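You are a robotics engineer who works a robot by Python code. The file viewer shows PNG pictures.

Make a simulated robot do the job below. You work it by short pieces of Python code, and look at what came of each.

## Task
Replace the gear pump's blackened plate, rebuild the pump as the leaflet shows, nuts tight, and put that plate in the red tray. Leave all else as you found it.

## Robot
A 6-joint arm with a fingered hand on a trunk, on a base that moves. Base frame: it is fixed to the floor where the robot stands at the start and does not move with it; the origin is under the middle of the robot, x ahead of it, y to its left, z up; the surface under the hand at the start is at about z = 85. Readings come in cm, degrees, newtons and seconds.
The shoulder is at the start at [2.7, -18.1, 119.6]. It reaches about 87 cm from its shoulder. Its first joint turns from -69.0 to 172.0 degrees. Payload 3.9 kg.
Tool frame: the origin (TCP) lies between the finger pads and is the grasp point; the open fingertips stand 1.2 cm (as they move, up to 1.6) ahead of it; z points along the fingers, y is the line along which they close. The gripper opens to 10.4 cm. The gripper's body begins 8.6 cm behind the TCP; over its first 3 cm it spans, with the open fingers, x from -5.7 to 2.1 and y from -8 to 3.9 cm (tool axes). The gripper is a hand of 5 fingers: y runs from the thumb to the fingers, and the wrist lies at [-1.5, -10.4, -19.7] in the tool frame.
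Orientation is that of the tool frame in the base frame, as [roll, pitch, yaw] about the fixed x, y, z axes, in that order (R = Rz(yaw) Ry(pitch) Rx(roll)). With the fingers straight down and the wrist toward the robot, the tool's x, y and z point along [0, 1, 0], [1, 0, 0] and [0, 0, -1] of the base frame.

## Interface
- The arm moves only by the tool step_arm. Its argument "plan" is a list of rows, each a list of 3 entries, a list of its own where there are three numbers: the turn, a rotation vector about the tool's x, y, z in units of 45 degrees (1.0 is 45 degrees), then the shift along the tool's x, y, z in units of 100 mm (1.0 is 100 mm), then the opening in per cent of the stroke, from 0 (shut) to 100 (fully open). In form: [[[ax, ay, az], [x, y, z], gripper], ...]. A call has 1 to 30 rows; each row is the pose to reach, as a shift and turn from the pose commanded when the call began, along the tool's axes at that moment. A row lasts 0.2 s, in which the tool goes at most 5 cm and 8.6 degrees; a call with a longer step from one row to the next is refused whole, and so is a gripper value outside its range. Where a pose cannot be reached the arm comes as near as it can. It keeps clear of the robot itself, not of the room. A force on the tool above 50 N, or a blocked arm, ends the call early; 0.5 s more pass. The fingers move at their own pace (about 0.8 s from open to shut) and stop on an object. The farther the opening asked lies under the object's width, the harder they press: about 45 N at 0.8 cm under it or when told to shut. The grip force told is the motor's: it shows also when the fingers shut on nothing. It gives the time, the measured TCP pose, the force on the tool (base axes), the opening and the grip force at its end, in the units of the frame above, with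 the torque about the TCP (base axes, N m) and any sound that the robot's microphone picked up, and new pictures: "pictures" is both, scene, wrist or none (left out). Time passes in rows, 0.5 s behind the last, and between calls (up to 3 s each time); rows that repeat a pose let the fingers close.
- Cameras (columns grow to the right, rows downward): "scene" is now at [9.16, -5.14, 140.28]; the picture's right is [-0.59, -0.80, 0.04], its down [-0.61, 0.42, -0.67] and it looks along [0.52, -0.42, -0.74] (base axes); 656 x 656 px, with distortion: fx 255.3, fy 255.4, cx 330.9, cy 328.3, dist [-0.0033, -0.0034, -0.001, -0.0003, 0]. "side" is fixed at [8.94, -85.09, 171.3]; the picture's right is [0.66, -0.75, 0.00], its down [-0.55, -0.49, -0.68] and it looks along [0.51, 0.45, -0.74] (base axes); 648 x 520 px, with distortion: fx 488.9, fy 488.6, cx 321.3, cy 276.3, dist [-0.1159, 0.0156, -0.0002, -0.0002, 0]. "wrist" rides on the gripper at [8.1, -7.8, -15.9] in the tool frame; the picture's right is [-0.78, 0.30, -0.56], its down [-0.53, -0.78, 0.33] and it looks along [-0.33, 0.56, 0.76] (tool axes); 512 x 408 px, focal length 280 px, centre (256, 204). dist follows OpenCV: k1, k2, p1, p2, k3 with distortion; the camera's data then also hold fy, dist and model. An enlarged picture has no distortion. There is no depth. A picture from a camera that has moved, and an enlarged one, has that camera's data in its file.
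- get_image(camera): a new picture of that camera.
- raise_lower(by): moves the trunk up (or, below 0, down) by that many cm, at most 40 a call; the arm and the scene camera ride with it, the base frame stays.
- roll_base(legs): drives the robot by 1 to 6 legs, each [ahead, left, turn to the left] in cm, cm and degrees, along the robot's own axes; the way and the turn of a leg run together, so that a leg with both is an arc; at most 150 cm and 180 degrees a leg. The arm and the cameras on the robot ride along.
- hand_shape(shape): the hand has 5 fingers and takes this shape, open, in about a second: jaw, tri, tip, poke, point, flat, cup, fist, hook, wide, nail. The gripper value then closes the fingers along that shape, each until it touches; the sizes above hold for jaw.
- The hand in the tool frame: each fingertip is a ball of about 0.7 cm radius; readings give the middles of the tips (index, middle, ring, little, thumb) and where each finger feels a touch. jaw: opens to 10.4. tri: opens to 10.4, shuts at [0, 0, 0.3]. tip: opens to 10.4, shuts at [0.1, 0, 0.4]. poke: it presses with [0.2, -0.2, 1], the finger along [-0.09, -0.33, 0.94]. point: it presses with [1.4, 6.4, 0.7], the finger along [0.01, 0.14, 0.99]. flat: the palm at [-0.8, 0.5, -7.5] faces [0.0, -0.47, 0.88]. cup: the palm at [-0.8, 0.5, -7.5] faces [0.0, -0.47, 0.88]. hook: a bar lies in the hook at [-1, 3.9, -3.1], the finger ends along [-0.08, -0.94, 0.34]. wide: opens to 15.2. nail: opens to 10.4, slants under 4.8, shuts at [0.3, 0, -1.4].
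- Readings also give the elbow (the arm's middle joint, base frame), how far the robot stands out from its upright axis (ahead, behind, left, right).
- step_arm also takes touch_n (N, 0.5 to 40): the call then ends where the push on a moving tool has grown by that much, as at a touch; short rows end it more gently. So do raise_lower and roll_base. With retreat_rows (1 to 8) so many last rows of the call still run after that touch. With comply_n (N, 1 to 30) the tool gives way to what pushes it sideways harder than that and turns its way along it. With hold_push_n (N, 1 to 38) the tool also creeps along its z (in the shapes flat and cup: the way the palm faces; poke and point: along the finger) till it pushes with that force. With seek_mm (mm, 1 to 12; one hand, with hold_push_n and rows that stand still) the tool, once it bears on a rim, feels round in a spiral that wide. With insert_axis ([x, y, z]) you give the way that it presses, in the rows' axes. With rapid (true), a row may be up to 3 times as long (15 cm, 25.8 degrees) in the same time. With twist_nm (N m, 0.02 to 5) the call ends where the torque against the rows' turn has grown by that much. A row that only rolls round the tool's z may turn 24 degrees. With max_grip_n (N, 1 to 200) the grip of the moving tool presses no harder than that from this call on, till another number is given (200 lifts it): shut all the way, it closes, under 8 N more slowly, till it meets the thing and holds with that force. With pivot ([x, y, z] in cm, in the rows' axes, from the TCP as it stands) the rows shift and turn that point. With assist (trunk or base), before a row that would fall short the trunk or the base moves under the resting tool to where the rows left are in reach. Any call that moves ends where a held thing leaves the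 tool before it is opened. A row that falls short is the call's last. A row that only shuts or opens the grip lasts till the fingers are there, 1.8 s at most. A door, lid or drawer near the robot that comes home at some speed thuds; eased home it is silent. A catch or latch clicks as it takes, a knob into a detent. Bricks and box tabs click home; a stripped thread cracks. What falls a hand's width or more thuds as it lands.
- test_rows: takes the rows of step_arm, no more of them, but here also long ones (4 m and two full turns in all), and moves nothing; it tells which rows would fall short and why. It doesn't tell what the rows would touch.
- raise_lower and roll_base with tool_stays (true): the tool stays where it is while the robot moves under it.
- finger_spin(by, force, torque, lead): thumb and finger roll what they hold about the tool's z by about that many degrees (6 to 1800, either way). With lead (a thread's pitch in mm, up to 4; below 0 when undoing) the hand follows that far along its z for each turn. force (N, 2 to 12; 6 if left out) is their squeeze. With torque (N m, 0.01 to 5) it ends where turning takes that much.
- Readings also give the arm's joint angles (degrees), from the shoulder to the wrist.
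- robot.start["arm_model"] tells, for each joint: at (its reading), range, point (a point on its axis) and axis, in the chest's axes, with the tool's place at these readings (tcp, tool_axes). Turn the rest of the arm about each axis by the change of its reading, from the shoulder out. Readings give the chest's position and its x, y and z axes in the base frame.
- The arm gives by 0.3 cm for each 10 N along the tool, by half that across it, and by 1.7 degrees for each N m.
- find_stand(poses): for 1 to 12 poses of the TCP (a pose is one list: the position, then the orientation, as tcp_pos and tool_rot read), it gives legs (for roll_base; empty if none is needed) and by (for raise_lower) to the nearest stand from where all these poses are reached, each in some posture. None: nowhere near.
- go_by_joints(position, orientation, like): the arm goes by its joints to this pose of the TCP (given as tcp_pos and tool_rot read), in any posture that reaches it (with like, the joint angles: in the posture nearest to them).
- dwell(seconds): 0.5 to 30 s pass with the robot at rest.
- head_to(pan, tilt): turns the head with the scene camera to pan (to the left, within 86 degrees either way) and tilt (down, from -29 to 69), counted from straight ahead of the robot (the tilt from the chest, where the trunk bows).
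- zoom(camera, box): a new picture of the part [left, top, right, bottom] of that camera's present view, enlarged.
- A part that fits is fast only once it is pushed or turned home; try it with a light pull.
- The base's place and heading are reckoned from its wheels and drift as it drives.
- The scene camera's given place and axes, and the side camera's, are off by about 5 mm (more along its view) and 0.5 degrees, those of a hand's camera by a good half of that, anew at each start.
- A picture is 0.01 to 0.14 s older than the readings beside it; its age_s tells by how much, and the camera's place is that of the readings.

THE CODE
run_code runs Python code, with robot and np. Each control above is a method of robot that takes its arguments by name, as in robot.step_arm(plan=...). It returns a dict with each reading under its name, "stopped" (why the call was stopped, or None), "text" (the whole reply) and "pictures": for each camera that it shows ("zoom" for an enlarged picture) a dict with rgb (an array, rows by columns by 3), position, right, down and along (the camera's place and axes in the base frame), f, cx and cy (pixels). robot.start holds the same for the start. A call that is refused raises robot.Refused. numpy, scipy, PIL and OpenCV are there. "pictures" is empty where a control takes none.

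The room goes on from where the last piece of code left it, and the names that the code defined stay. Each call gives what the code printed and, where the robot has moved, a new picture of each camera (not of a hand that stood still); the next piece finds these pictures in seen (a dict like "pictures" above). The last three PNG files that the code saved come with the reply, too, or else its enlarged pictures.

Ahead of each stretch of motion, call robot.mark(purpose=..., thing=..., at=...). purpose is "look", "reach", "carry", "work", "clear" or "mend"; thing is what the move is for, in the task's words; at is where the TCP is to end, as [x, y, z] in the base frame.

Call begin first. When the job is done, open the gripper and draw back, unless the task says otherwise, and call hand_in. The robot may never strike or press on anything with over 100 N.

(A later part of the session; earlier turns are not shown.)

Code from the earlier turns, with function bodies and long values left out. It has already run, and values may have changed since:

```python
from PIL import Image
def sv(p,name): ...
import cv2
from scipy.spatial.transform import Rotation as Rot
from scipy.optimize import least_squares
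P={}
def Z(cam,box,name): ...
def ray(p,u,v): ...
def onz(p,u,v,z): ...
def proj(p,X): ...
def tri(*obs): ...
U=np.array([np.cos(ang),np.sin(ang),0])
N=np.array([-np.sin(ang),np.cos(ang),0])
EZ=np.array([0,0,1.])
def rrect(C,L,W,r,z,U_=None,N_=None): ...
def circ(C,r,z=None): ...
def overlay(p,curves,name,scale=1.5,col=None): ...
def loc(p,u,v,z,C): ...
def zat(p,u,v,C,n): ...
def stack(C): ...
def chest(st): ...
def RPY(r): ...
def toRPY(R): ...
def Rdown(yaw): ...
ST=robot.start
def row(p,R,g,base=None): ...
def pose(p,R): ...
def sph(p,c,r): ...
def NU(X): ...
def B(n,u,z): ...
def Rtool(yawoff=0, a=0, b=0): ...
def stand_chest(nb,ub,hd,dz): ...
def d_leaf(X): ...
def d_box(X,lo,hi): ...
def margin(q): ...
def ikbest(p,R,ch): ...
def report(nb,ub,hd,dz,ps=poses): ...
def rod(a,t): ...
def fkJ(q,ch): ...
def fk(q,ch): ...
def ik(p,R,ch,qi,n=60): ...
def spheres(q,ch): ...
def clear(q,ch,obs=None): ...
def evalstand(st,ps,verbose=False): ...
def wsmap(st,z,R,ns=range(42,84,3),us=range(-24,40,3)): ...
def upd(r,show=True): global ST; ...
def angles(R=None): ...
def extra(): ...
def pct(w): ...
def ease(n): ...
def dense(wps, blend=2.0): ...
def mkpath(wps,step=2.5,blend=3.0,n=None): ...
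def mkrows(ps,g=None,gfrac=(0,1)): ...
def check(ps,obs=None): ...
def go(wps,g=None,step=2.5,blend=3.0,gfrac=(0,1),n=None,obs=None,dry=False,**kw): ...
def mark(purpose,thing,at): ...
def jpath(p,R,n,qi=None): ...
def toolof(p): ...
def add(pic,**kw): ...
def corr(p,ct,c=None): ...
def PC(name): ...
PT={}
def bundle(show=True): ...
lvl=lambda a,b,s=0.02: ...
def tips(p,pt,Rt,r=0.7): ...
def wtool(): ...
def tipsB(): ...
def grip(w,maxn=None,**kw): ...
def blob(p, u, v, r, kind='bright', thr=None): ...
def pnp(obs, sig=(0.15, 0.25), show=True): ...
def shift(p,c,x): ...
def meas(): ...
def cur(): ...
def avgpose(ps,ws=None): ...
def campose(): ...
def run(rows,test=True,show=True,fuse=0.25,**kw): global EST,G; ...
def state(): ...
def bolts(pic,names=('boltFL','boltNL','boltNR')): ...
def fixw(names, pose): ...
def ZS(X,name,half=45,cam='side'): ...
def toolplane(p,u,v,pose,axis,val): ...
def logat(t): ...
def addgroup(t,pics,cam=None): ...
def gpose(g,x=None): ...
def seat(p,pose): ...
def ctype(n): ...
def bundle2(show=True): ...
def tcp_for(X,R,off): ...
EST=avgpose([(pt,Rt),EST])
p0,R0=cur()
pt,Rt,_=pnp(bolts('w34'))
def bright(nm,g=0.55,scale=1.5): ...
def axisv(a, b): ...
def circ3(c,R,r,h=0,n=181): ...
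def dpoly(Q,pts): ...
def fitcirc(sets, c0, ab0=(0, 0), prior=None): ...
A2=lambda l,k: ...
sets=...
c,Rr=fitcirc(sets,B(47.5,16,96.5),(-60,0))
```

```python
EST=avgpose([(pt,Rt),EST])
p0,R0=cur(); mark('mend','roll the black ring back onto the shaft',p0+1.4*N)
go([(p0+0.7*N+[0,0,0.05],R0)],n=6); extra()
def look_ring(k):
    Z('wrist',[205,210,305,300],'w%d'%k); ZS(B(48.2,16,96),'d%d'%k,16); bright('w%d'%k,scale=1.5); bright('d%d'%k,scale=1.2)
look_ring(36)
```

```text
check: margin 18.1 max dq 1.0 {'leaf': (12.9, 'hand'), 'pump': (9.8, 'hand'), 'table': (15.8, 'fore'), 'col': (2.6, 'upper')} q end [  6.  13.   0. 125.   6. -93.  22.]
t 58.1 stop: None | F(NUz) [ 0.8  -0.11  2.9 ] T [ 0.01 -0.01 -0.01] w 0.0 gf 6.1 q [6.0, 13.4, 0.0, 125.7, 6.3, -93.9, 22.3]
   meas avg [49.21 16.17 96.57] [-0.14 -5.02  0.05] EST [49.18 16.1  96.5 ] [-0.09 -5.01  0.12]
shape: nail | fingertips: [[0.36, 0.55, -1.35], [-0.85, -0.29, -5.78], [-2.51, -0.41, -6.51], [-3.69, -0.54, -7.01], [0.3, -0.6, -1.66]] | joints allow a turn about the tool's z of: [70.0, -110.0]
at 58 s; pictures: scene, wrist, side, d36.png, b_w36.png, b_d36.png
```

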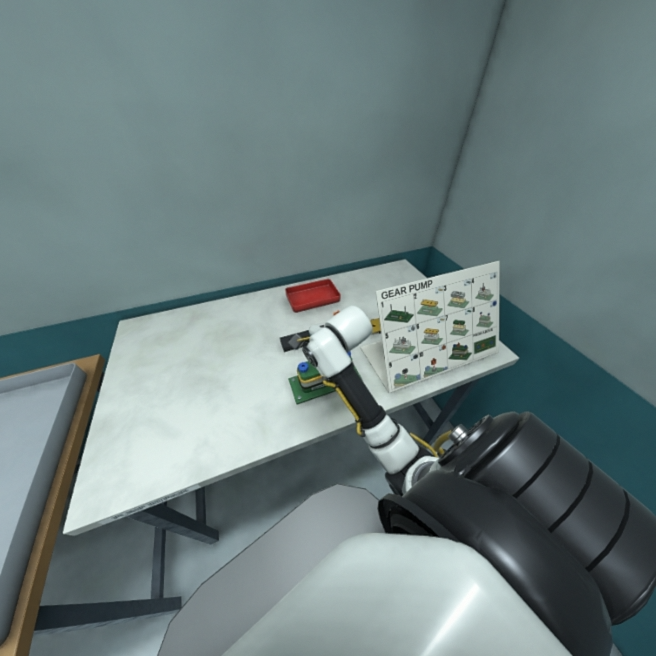

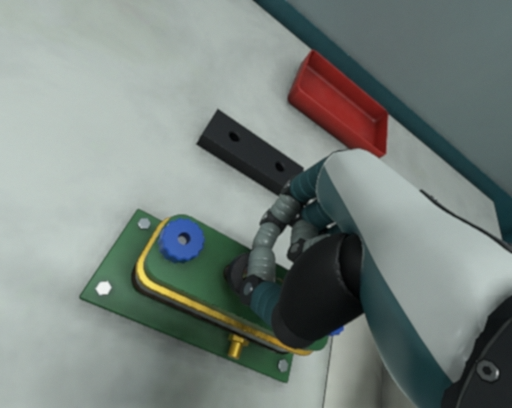

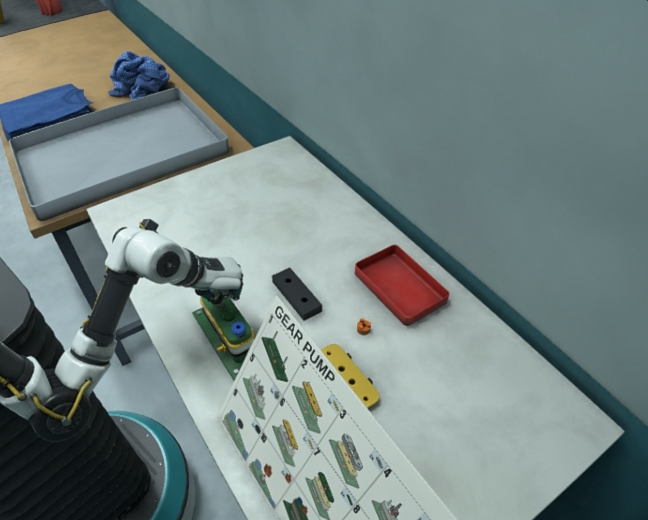

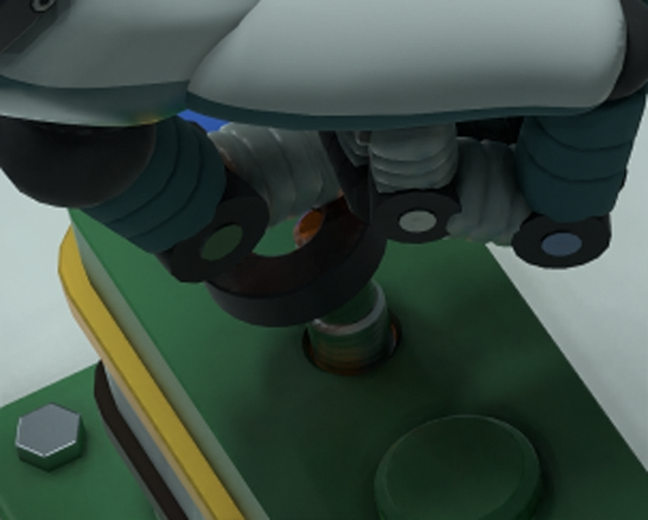

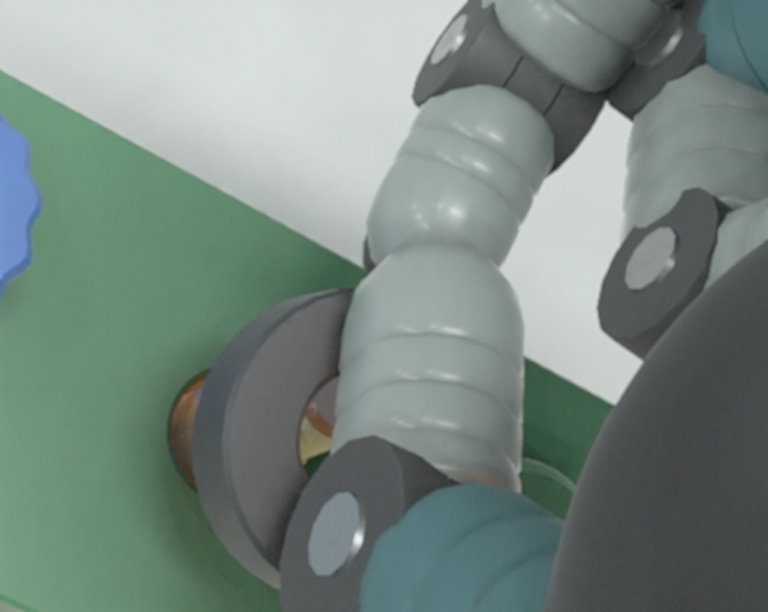

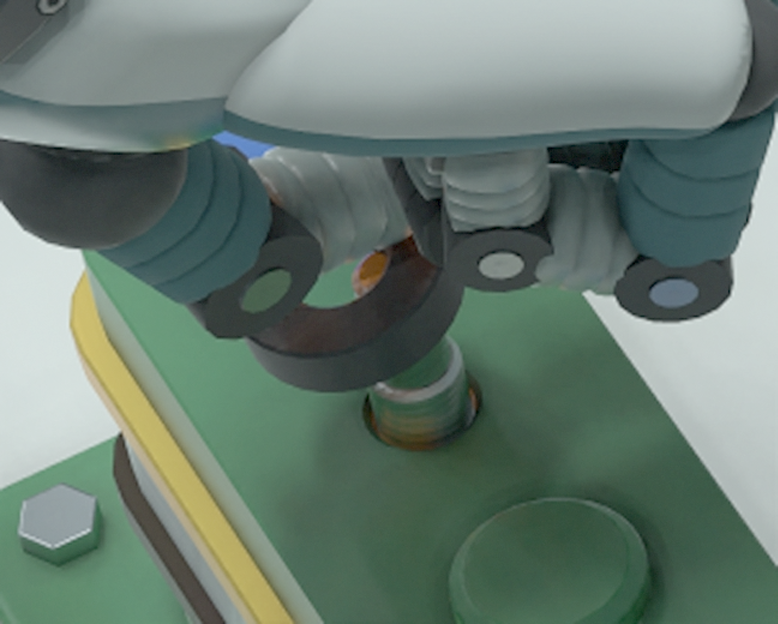

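```python
Z('wrist',[70,180,340,395],'w37'); pt,Rt,_=pnp(bolts('w37')); fixw(['w36','w37'],(pt,Rt))
sets=[('w36',1.4,-0.03,A2([(350,291),(300,303),(245,355),(222,430),(235,510),(275,575)],1.5)),('w36',1.4,-0.77,A2([(225,345),(194,430),(200,500),(240,562)],1.5)),
 ('d36',1.4,-0.03,A2([(250,342),(290,356),(340,356),(400,328),(432,290)],1.2)),('d36',1.4,-0.77,A2([(265,368),(330,391),(400,370),(445,330),(463,295)],1.2))]
c,Rr=fitcirc(sets,B(47.8,16,97.3),(-10,0)); print('axis',NU(Rr[:,2]),'bottom centre',NU(c-0.8*Rr[:,2]))
for nm in ('w36','d36'):
    p=PC(nm); overlay(p,[circ3(c,Rr,1.4,-0.03),circ3(c,Rr,1.4,-0.77),circ3(c,Rr,0.66,0),circ3(c,Rr,0.66,-0.8),circ(PT['shaft'],0.45),circ(PT['shaft'],0.6,94.8)],'o_'+nm+'.png',1.4)
```

```text
pnp [49.17 16.13 96.52] [-0.06 -5.04  0.05] by cam [49.27 16.18 96.48] read [49.18 16.1  96.5 ] res [-0. -0. -0.  0.  0. -0.]
centre [47.64 16.07 97.4 ] tilt N,U [-10.8    1.51] rms 0.016740860621420058
axis [-0.19  0.03  0.98] bottom centre [47.79 16.05 96.61]
at 58 s; pictures: w37.png, o_w36.png, o_d36.png
```

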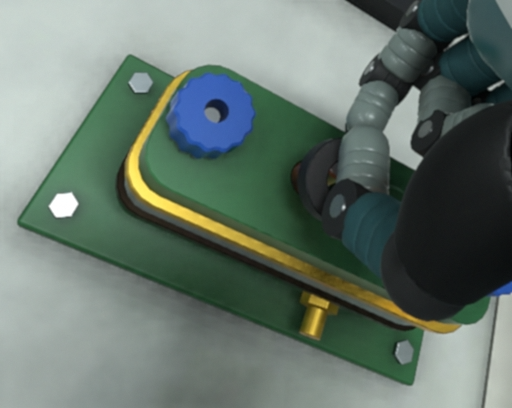

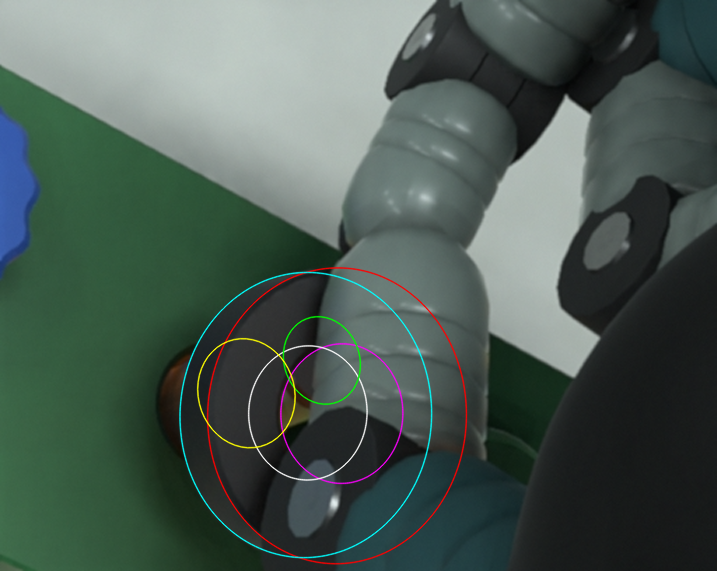

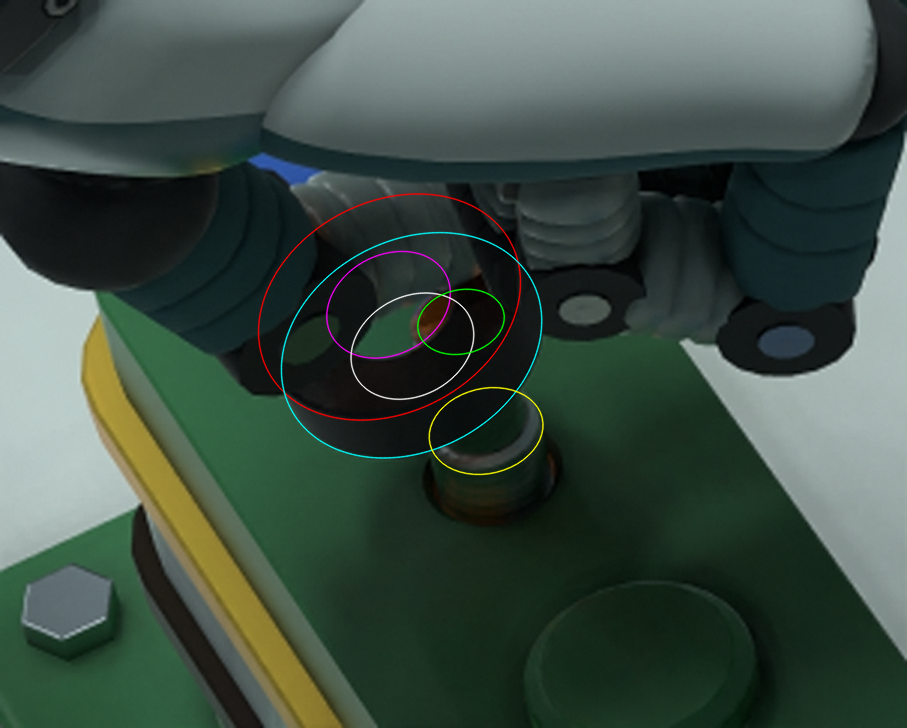

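```python
p0,R0=cur()
go([(p0+0.62*N-0.04*U+[0,0,-0.03],R0)],n=7); extra()
look_ring(38)
```

```text
check: margin 19.0 max dq 0.7 {'leaf': (12.7, 'hand'), 'pump': (9.7, 'hand'), 'table': (15.6, 'fore'), 'col': (2.8, 'upper')} q end [  7.  13.   0. 124.   6. -93.  22.]
t 60.0 stop: stopped in row 7: the held thing left the tool; the commanded pose is now the measured one | F(NUz) [ 0.55 -0.66  2.6 ] T [-0.03 -0.02 -0.03] w 0.0 gf 5.8 q [6.8, 13.3, 0.0, 124.6, 6.3, -93.8, 22.0]
   meas avg [49.7  16.12 96.46] [-0.12 -4.99 -0.06] EST [49.7  16.12 96.46] [-0.12 -4.99 -0.06]
shape: nail | fingertips: [[0.43, 0.41, -1.35], [-0.87, -0.24, -5.9], [-2.51, -0.41, -6.51], [-3.69, -0.54, -7.01], [0.3, -0.6, -1.66]] | joints allow a turn about the tool's z of: [70.0, -110.0] | stopped in row 7: the held thing left the tool; the commanded pose is now the measured one
at 60 s; pictures: scene, wrist, side, d38.png, b_w38.png, b_d38.png
```

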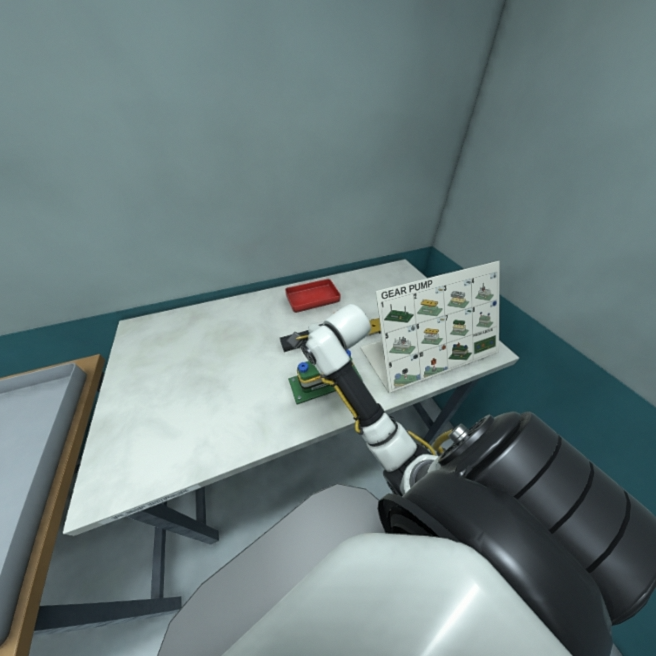

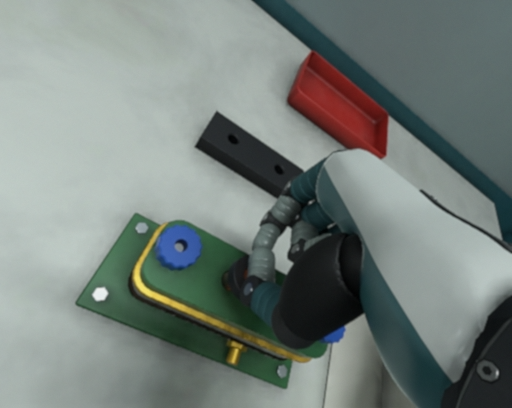

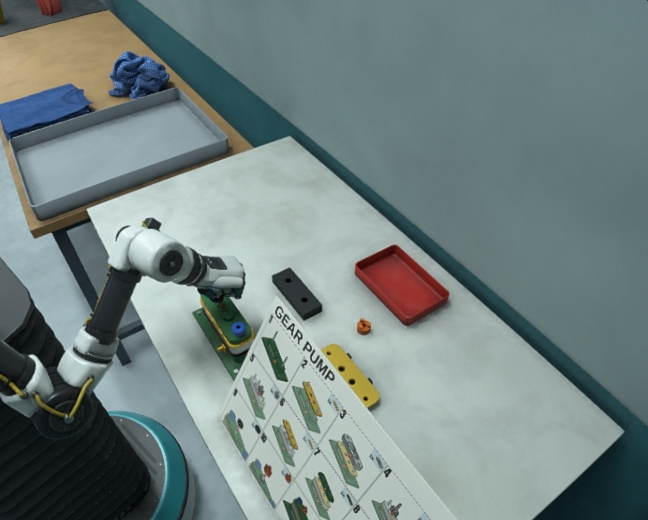

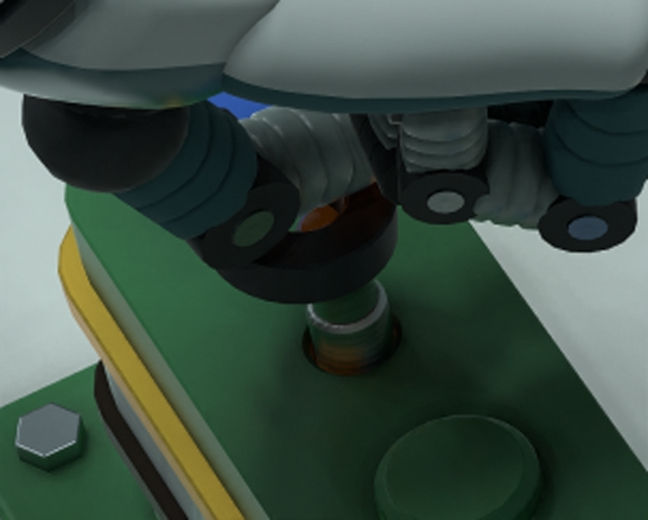

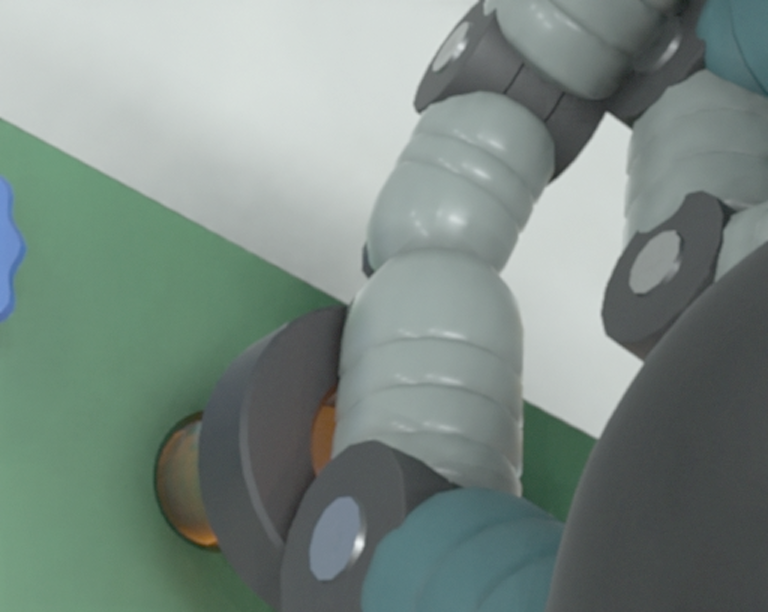

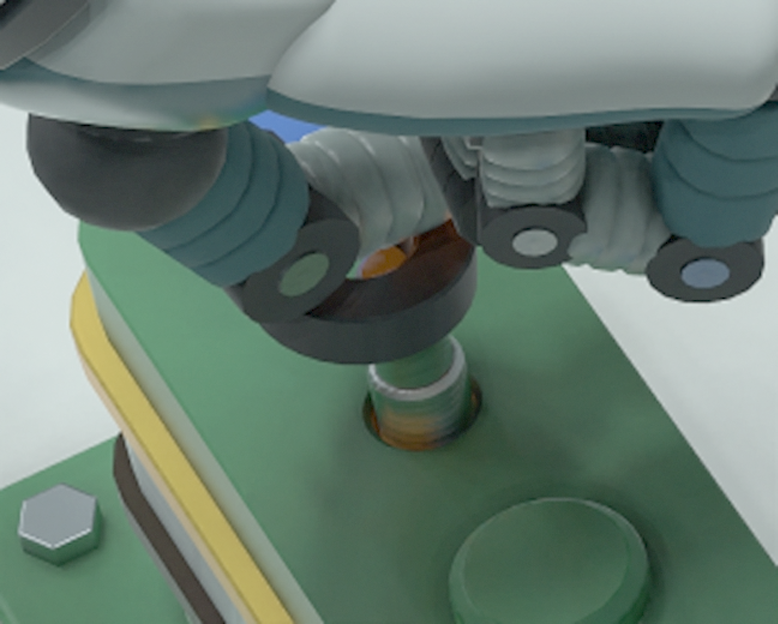

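```python
Z('wrist',[70,190,340,405],'w39'); pt,Rt,_=pnp(bolts('w39')); fixw(['w38','w39'],(pt,Rt))
sets=[('w38',1.4,-0.03,A2([(345,305),(290,322),(252,370),(240,430),(252,500),(280,555)],1.5)),('w38',1.4,-0.77,A2([(220,378),(199,440),(207,515),(245,585)],1.5)),
 ('d38',1.4,-0.03,A2([(280,315),(350,321),(410,306),(455,272)],1.2)),('d38',1.4,-0.77,A2([(290,347),(360,362),(420,347),(460,318),(475,290)],1.2))]
c,Rr=fitcirc(sets,B(47.9,16,97.3),(-10,10)); print('axis',NU(Rr[:,2]),'bottom centre',NU(c-0.8*Rr[:,2]))
for nm in ('w38','d38'):
    p=PC(nm); overlay(p,[circ3(c,Rr,1.4,-0.03),circ3(c,Rr,1.4,-0.77),circ3(c,Rr,0.66,0),circ3(c,Rr,0.66,-0.8),circ(PT['shaft'],0.45),circ(PT['shaft'],0.6,94.8)],'o_'+nm+'.png',1.4)
```

```text
pnp [49.67 16.09 96.48] [-0.05 -4.97 -0.  ] by cam [49.64 16.1  96.44] read [49.7  16.12 96.46] res [ 0. -0. -0.  0.  0. -0.]
centre [47.98 16.05 97.66] tilt N,U [3.08 1.33] rms 0.028268485497423244
axis [0.05 0.02 1.  ] bottom centre [47.94 16.03 96.86]
at 60 s; pictures: w39.png, o_w38.png, o_d38.png
```

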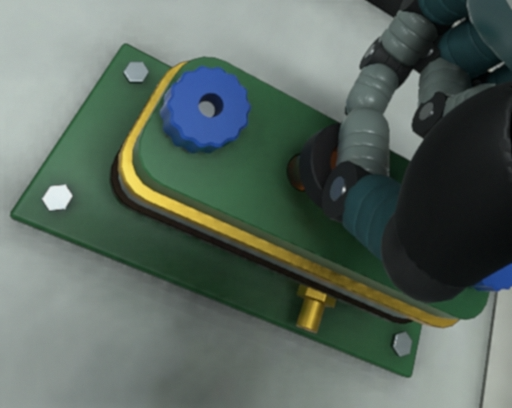

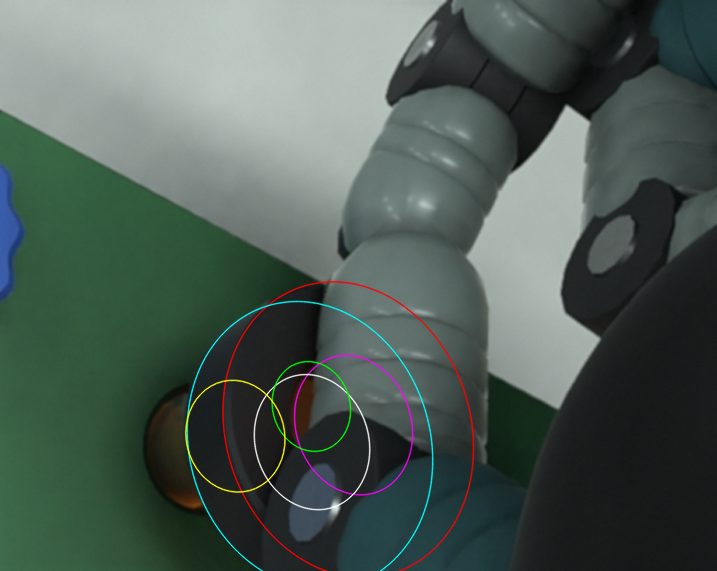

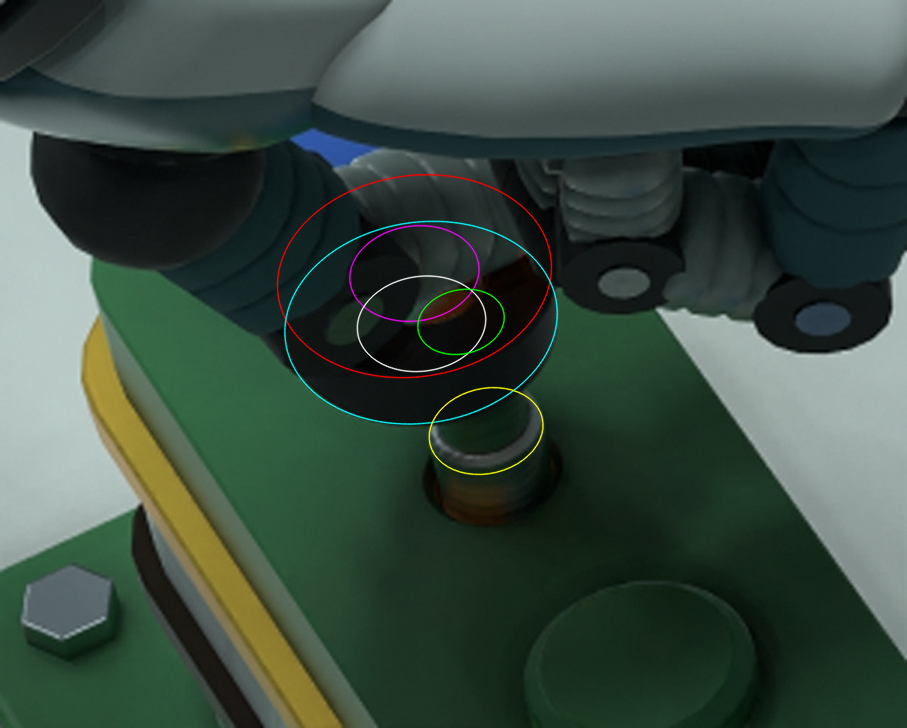

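```python
p0,R0=cur()
go([(p0+0.45*N-0.03*U+[0,0,-0.05],R0)],n=6); extra()
look_ring(40)
```

```text
check: margin 20.1 max dq 0.7 {'leaf': (12.6, 'hand'), 'pump': (9.6, 'hand'), 'table': (15.5, 'fore'), 'col': (2.9, 'upper')} q end [  7.  13.   0. 123.   6. -93.  22.]
t 61.4 stop: None | F(NUz) [0.98 0.57 0.1 ] T [-0.02 -0.    0.01] w 0.0 gf 6.2 q [7.5, 13.3, 0.0, 123.6, 6.4, -93.4, 21.8]
   meas avg [50.21 16.1  96.45] [-0.13 -4.97 -0.09] EST [50.17 16.09 96.42] [-0.12 -4.99 -0.07]
shape: nail | fingertips: [[0.43, 0.41, -1.35], [-0.87, -0.24, -5.9], [-2.51, -0.41, -6.51], [-3.69, -0.54, -7.01], [0.3, -0.6, -1.66]] | joints allow a turn about the tool's z of: [70.0, -110.0]
at 62 s; pictures: scene, wrist, side, d40.png, b_w40.png, b_d40.png
```

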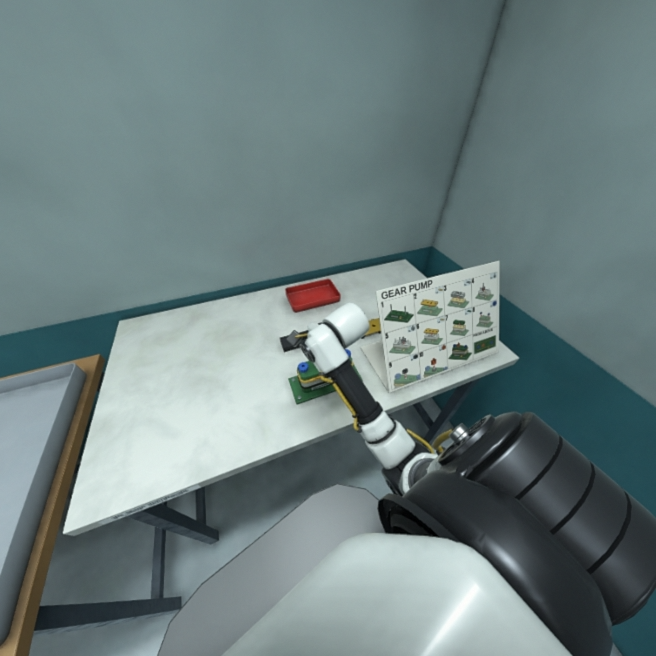

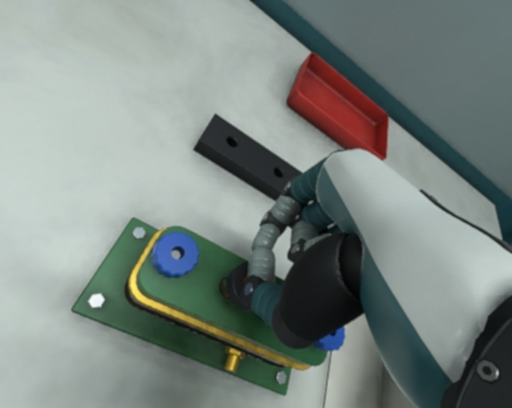

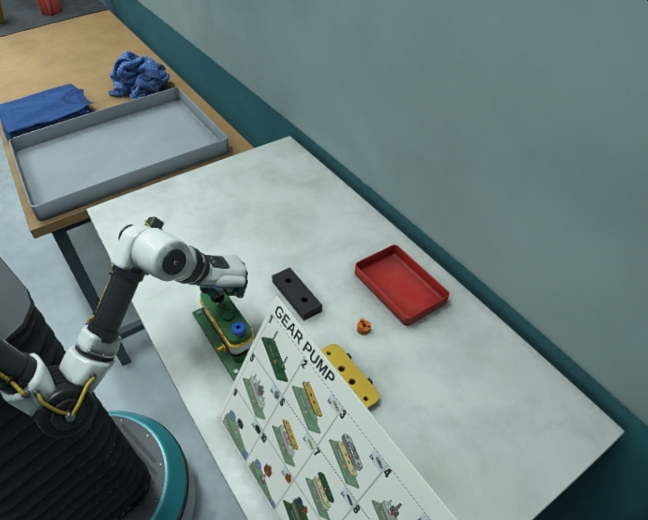

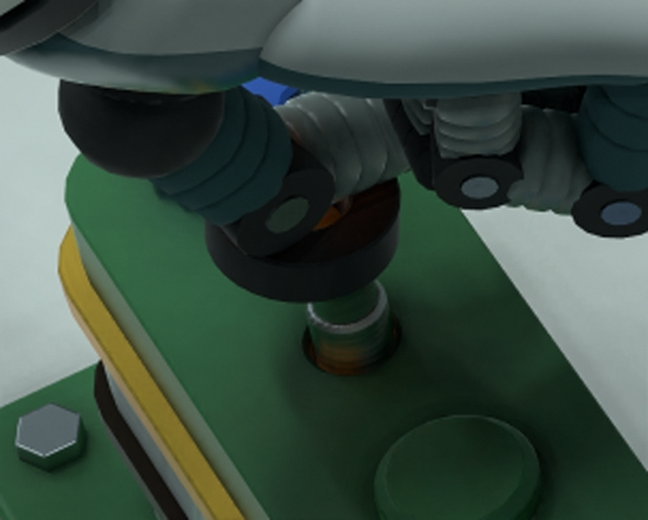

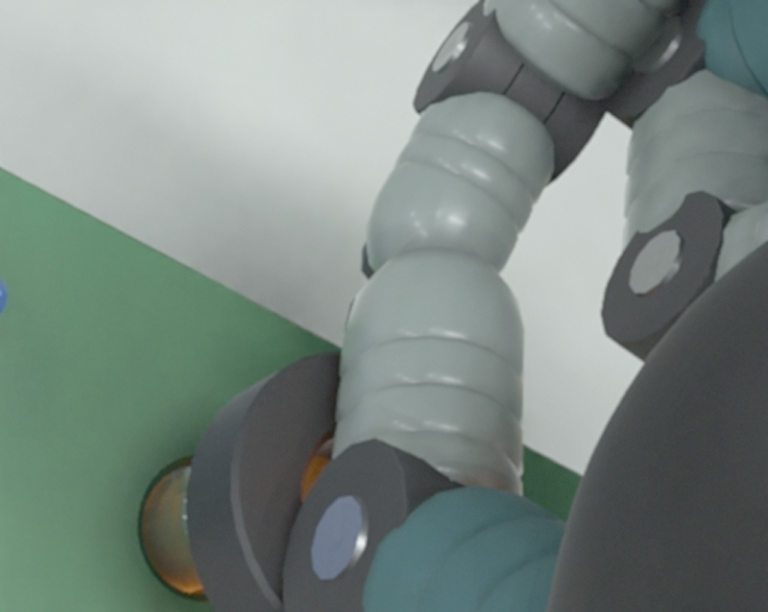

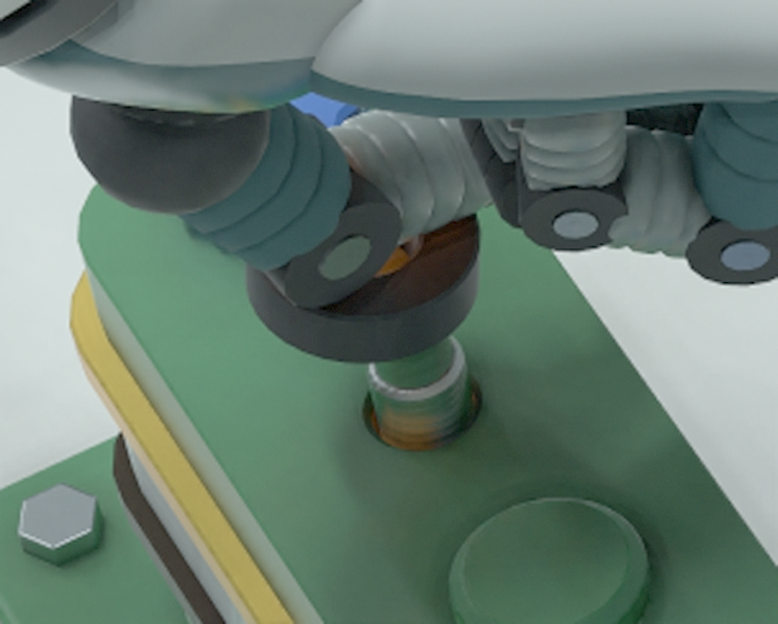

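```python
Z('wrist',[60,190,340,408],'w41'); pt,Rt,_=pnp(bolts('w41')); fixw(['w40','w41'],(pt,Rt))
sets=[('w40',1.4,-0.03,A2([(338,352),(285,370),(245,420),(231,490),(243,550),(270,600)],1.5)),('w40',1.4,-0.77,A2([(205,435),(188,500),(193,560),(210,608)],1.5)),
 ('d40',1.4,-0.03,A2([(250,275),(290,310),(350,321),(410,306),(455,275),(478,235)],1.2)),('d40',1.4,-0.77,A2([(255,312),(290,346),(360,361),(420,346),(460,318),(477,290)],1.2))]
c,Rr=fitcirc(sets,B(47.9,16,97.3),(0,0)); print('axis',NU(Rr[:,2]),'bottom centre',NU(c-0.8*Rr[:,2]))
a=toolplane(PC('d40'),287,214,(pt,Rt),0,0.3-0.75); b=toolplane(PC('w40'),226,358,(pt,Rt),0,0.3+0.75); print('thumb joint',a,b,NU(pt+Rt@((a+b)/2)))
print('tip',NU(pt+Rt@np.array(ST['fingertips'][4])))
for nm in ('w40','d40'):
    p=PC(nm); overlay(p,[circ3(c,Rr,1.4,-0.03),circ3(c,Rr,1.4,-0.77),circ3(c,Rr,0.66,0),circ3(c,Rr,0.66,-0.8),circ(PT['shaft'],0.45),circ(PT['shaft'],0.6,94.8)],'o_'+nm+'.png',1.4)
```

```text
pnp [50.21 16.06 96.44] [-0.06 -4.96 -0.05] by cam [50.21 16.   96.45] read [50.17 16.09 96.42] res [ 0.01 -0.   -0.    0.01 -0.   -0.  ]
centre [48.03 16.08 97.71] tilt N,U [5.22 2.8 ] rms 0.02521097044646999
axis [0.09 0.05 0.99] bottom centre [47.96 16.04 96.91]
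thumb joint [-0.45 -2.58 -1.64] [ 1.05 -3.05 -2.63] [47.39 15.95 98.6 ]
tip [49.61 15.91 98.12]
at 62 s; pictures: w41.png, o_w40.png, o_d40.png
```

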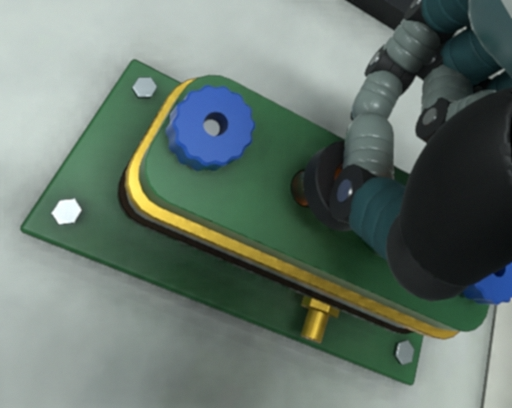

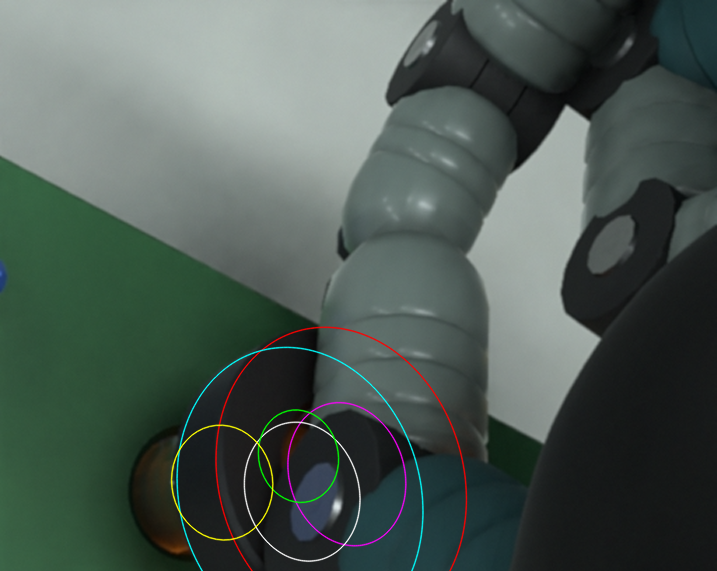

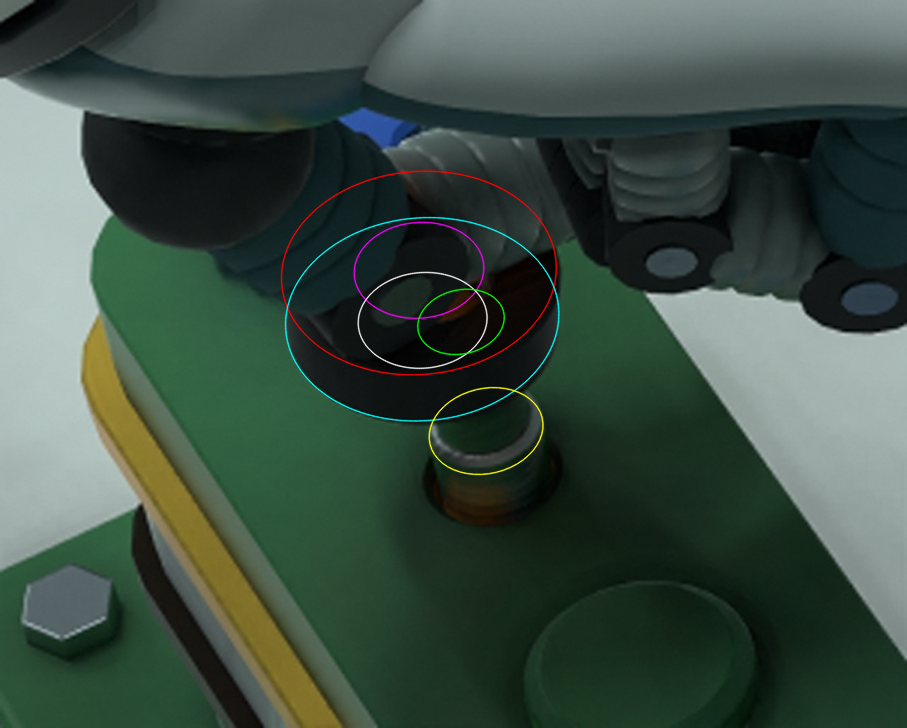

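```python
p0,R0=cur()
go([(p0+[0,0,-0.25],R0)],n=3); extra()
if ST['ft_force'][2]<1.5:
    p0,R0=cur(); go([(p0+[0,0,-0.15],R0)],n=2); extra()
p0,R0=cur()
go([(p0+0.42*N-0.03*U,R0)],n=6); extra()
look_ring(42)
```

```text
check: margin 21.1 max dq 0.7 {'leaf': (12.6, 'hand'), 'pump': (9.4, 'hand'), 'table': (15.4, 'fore'), 'col': (2.8, 'upper')} q end [  7.  13.   0. 123.   6. -92.  22.]
t 62.3 stop: None | F(NUz) [0.75 0.11 4.5 ] T [ 0.02 -0.07 -0.01] w 0.0 gf 5.9 q [7.5, 13.1, 0.0, 123.5, 6.2, -93.2, 21.8]
   meas avg [50.27 16.09 96.39] [-0.15 -4.94  0.02] EST [50.17 16.09 96.17] [-0.12 -4.99 -0.07]
shape: nail | fingertips: [[0.43, 0.41, -1.35], [-0.87, -0.24, -5.9], [-2.51, -0.41, -6.51], [-3.69, -0.54, -7.01], [0.3, -0.6, -1.66]] | touch: [-, -, -, -, [-0.11, -2.88, -1.27]] | joints allow a turn about the tool's z of: [70.0, -110.0]
check: margin 21.4 max dq 0.9 {'leaf': (12.5, 'hand'), 'pump': (9.4, 'hand'), 'table': (15.3, 'fore'), 'col': (2.8, 'upper')} q end [  8.  13.   0. 122.   6. -92.  22.]
t 64.6 stop: None | F(NUz) [-0.44 -0.5  -0.3 ] T [-0.01  0.03  0.03] w 0.0 gf 6.4 q [7.9, 13.3, 0.0, 122.6, 6.4, -92.8, 21.7]
   meas avg [50.61 16.12 96.15] [-0.16 -4.98 -0.04] EST [50.59 16.08 96.17] [-0.13 -4.99 -0.06]
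shape: nail | fingertips: [[0.36, 0.27, -1.44], [-0.87, -0.24, -5.9], [-2.58, -0.41, -6.67], [-3.69, -0.54, -7.01], [0.12, -0.47, -1.67]] | joints allow a turn about the tool's z of: [70.0, -110.0]
at 65 s; pictures: scene, wrist, side, d42.png, b_w42.png, b_d42.png
```

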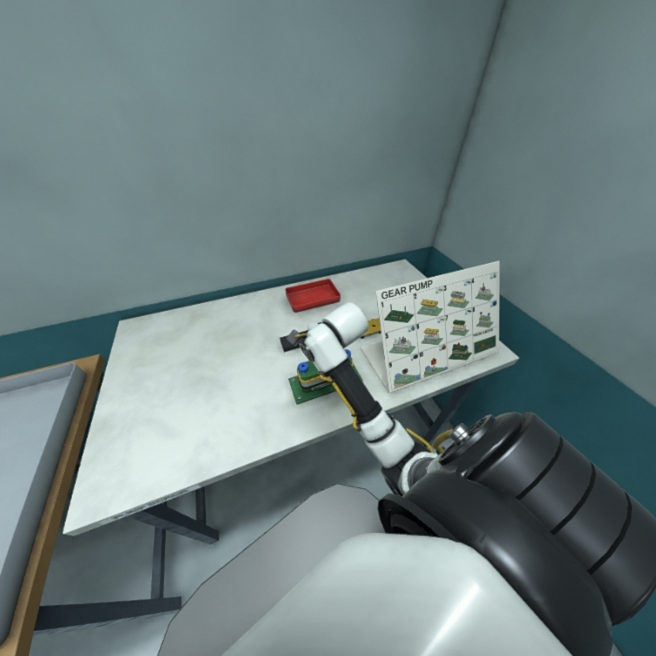

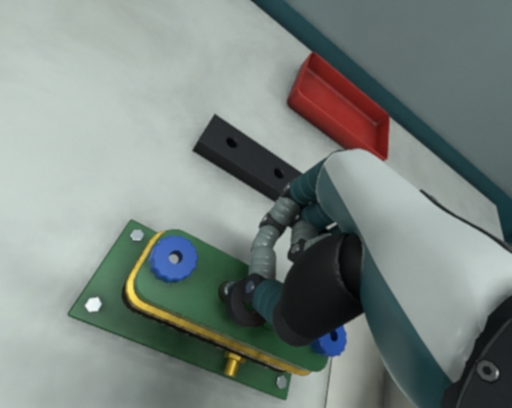

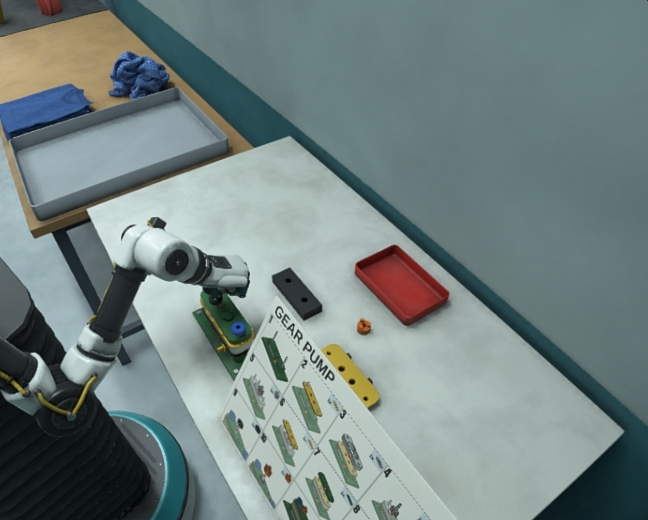

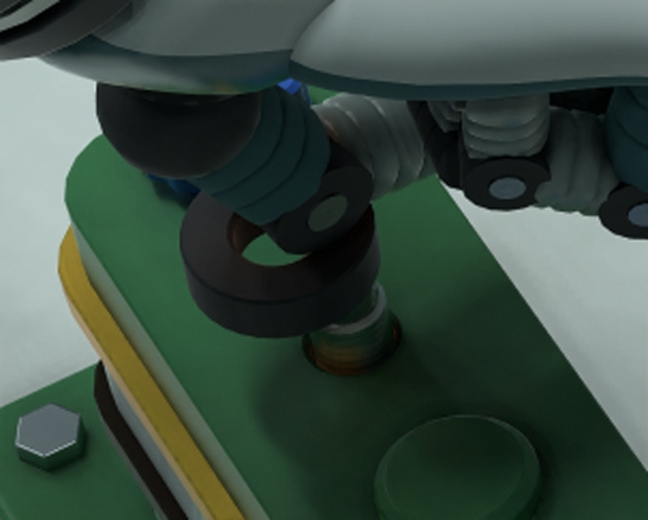

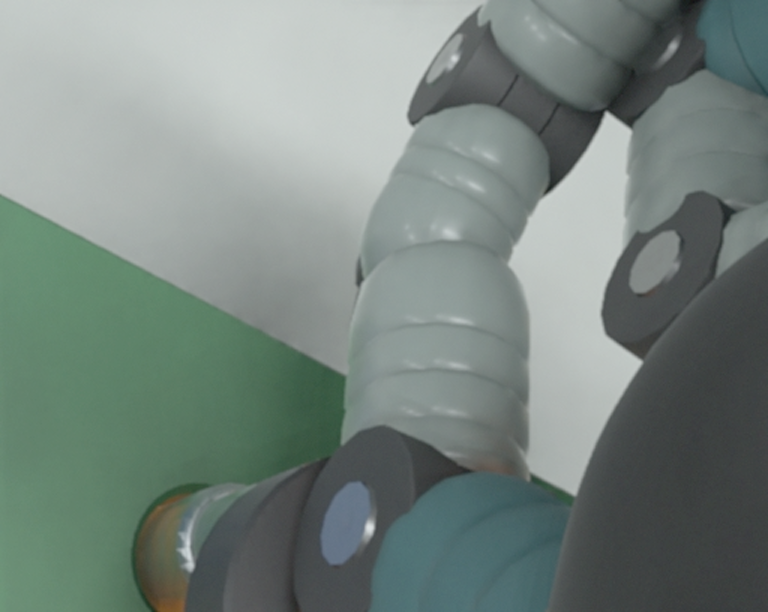

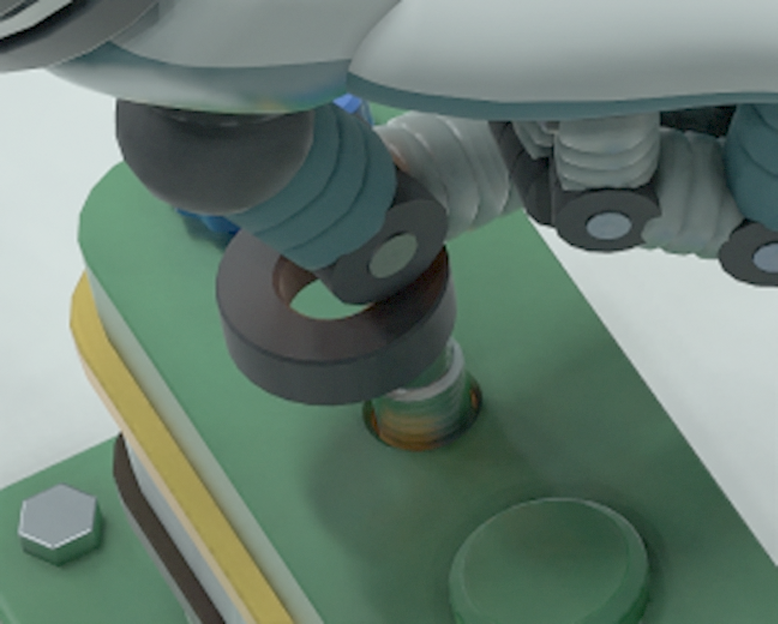

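```python
Z('wrist',[60,190,340,408],'w43'); pt,Rt,_=pnp(bolts('w43')); 
Z('wrist',[205,255,295,340],'w44'); fixw(['w43','w44'],(pt,Rt)); ZS(B(47.8,16,96.2),'d44',16); bright('w44',scale=1.5); bright('d44',scale=1.2)
```

```text
pnp [50.58 16.09 96.19] [-0.05 -4.95 -0.04] by cam [50.67 16.17 96.16] read [50.59 16.08 96.17] res [-0.  0. -0. -0.  0. -0.]
at 65 s; pictures: d44.png, b_w44.png, b_d44.png
```

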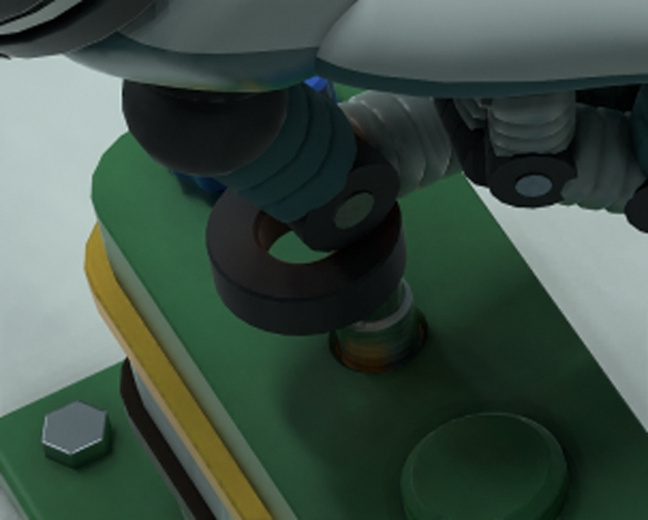

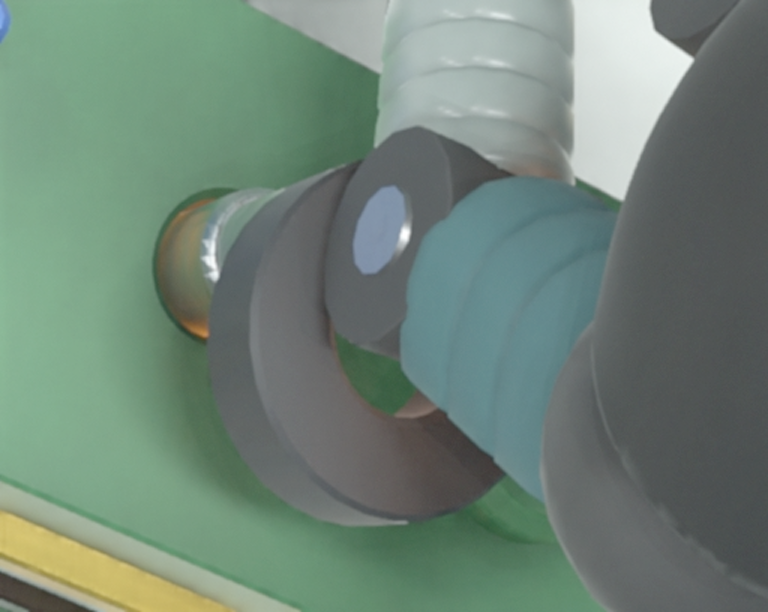

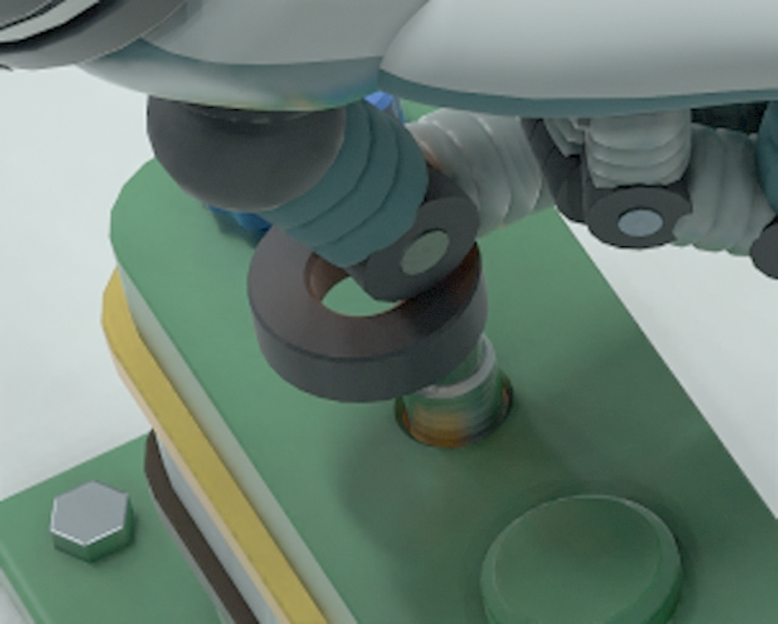

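```python
sets=[('w44',1.4,-0.03,A2([(355,163),(300,195),(262,260),(250,350),(275,435),(335,495),(410,521),(470,503)],1.5)),('w44',1.4,-0.77,A2([(228,255),(209,340),(222,430),(265,490),(330,523)],1.5)),
 ('d44',1.4,-0.03,A2([(272,230),(248,285),(272,338),(340,360),(410,346),(465,305),(482,260)],1.2)),('d44',1.4,-0.77,A2([(262,350),(300,390),(360,402),(430,383),(478,335)],1.2))]
c,Rr=fitcirc(sets,B(47.5,16.2,97.3),(0,0)); print('axis',NU(Rr[:,2]),'bottom centre',NU(c-0.8*Rr[:,2]))
for nm in ('w44','d44'):
    p=PC(nm); overlay(p,[circ3(c,Rr,1.4,-0.03),circ3(c,Rr,1.4,-0.77),circ3(c,Rr,0.66,0),circ3(c,Rr,0.66,-0.8),circ(PT['shaft'],0.45),circ(PT['shaft'],0.6,94.8)],'o_'+nm+'.png',1.4)
for off in (0.7,0.85,1.0):
    a=toolplane(PC('d44'),354,210,(pt,Rt),0,0.15-off); b=toolplane(PC('w44'),253,153,(pt,Rt),0,0.15+off); print(off,'thumb joint',a,b,NU(pt+Rt@((a+b)/2)))
X=tri((PC('d44'),354,210),(PC('w44'),253,153)); print(NU(X[0]),X[1])
```

```text
centre [47.49 16.39 97.53] tilt N,U [ 1.71 -0.73] rms 0.02188766969857777
axis [ 0.03 -0.01  1.  ] bottom centre [47.47 16.4  96.73]
0.7 thumb joint [-0.55 -2.4  -1.71] [ 0.85 -2.8  -2.29] [47.98 16.11 98.2 ]
0.85 thumb joint [-0.7  -2.45 -1.92] [ 1.   -2.9  -2.57] [47.9  16.13 98.44]
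1.0 thumb joint [-0.85 -2.49 -2.13] [ 1.15 -3.01 -2.85] [47.83 16.15 98.68]
[48.34 16.1  97.04] [0.04, 0.04]
at 65 s; pictures: o_w44.png, o_d44.png
```

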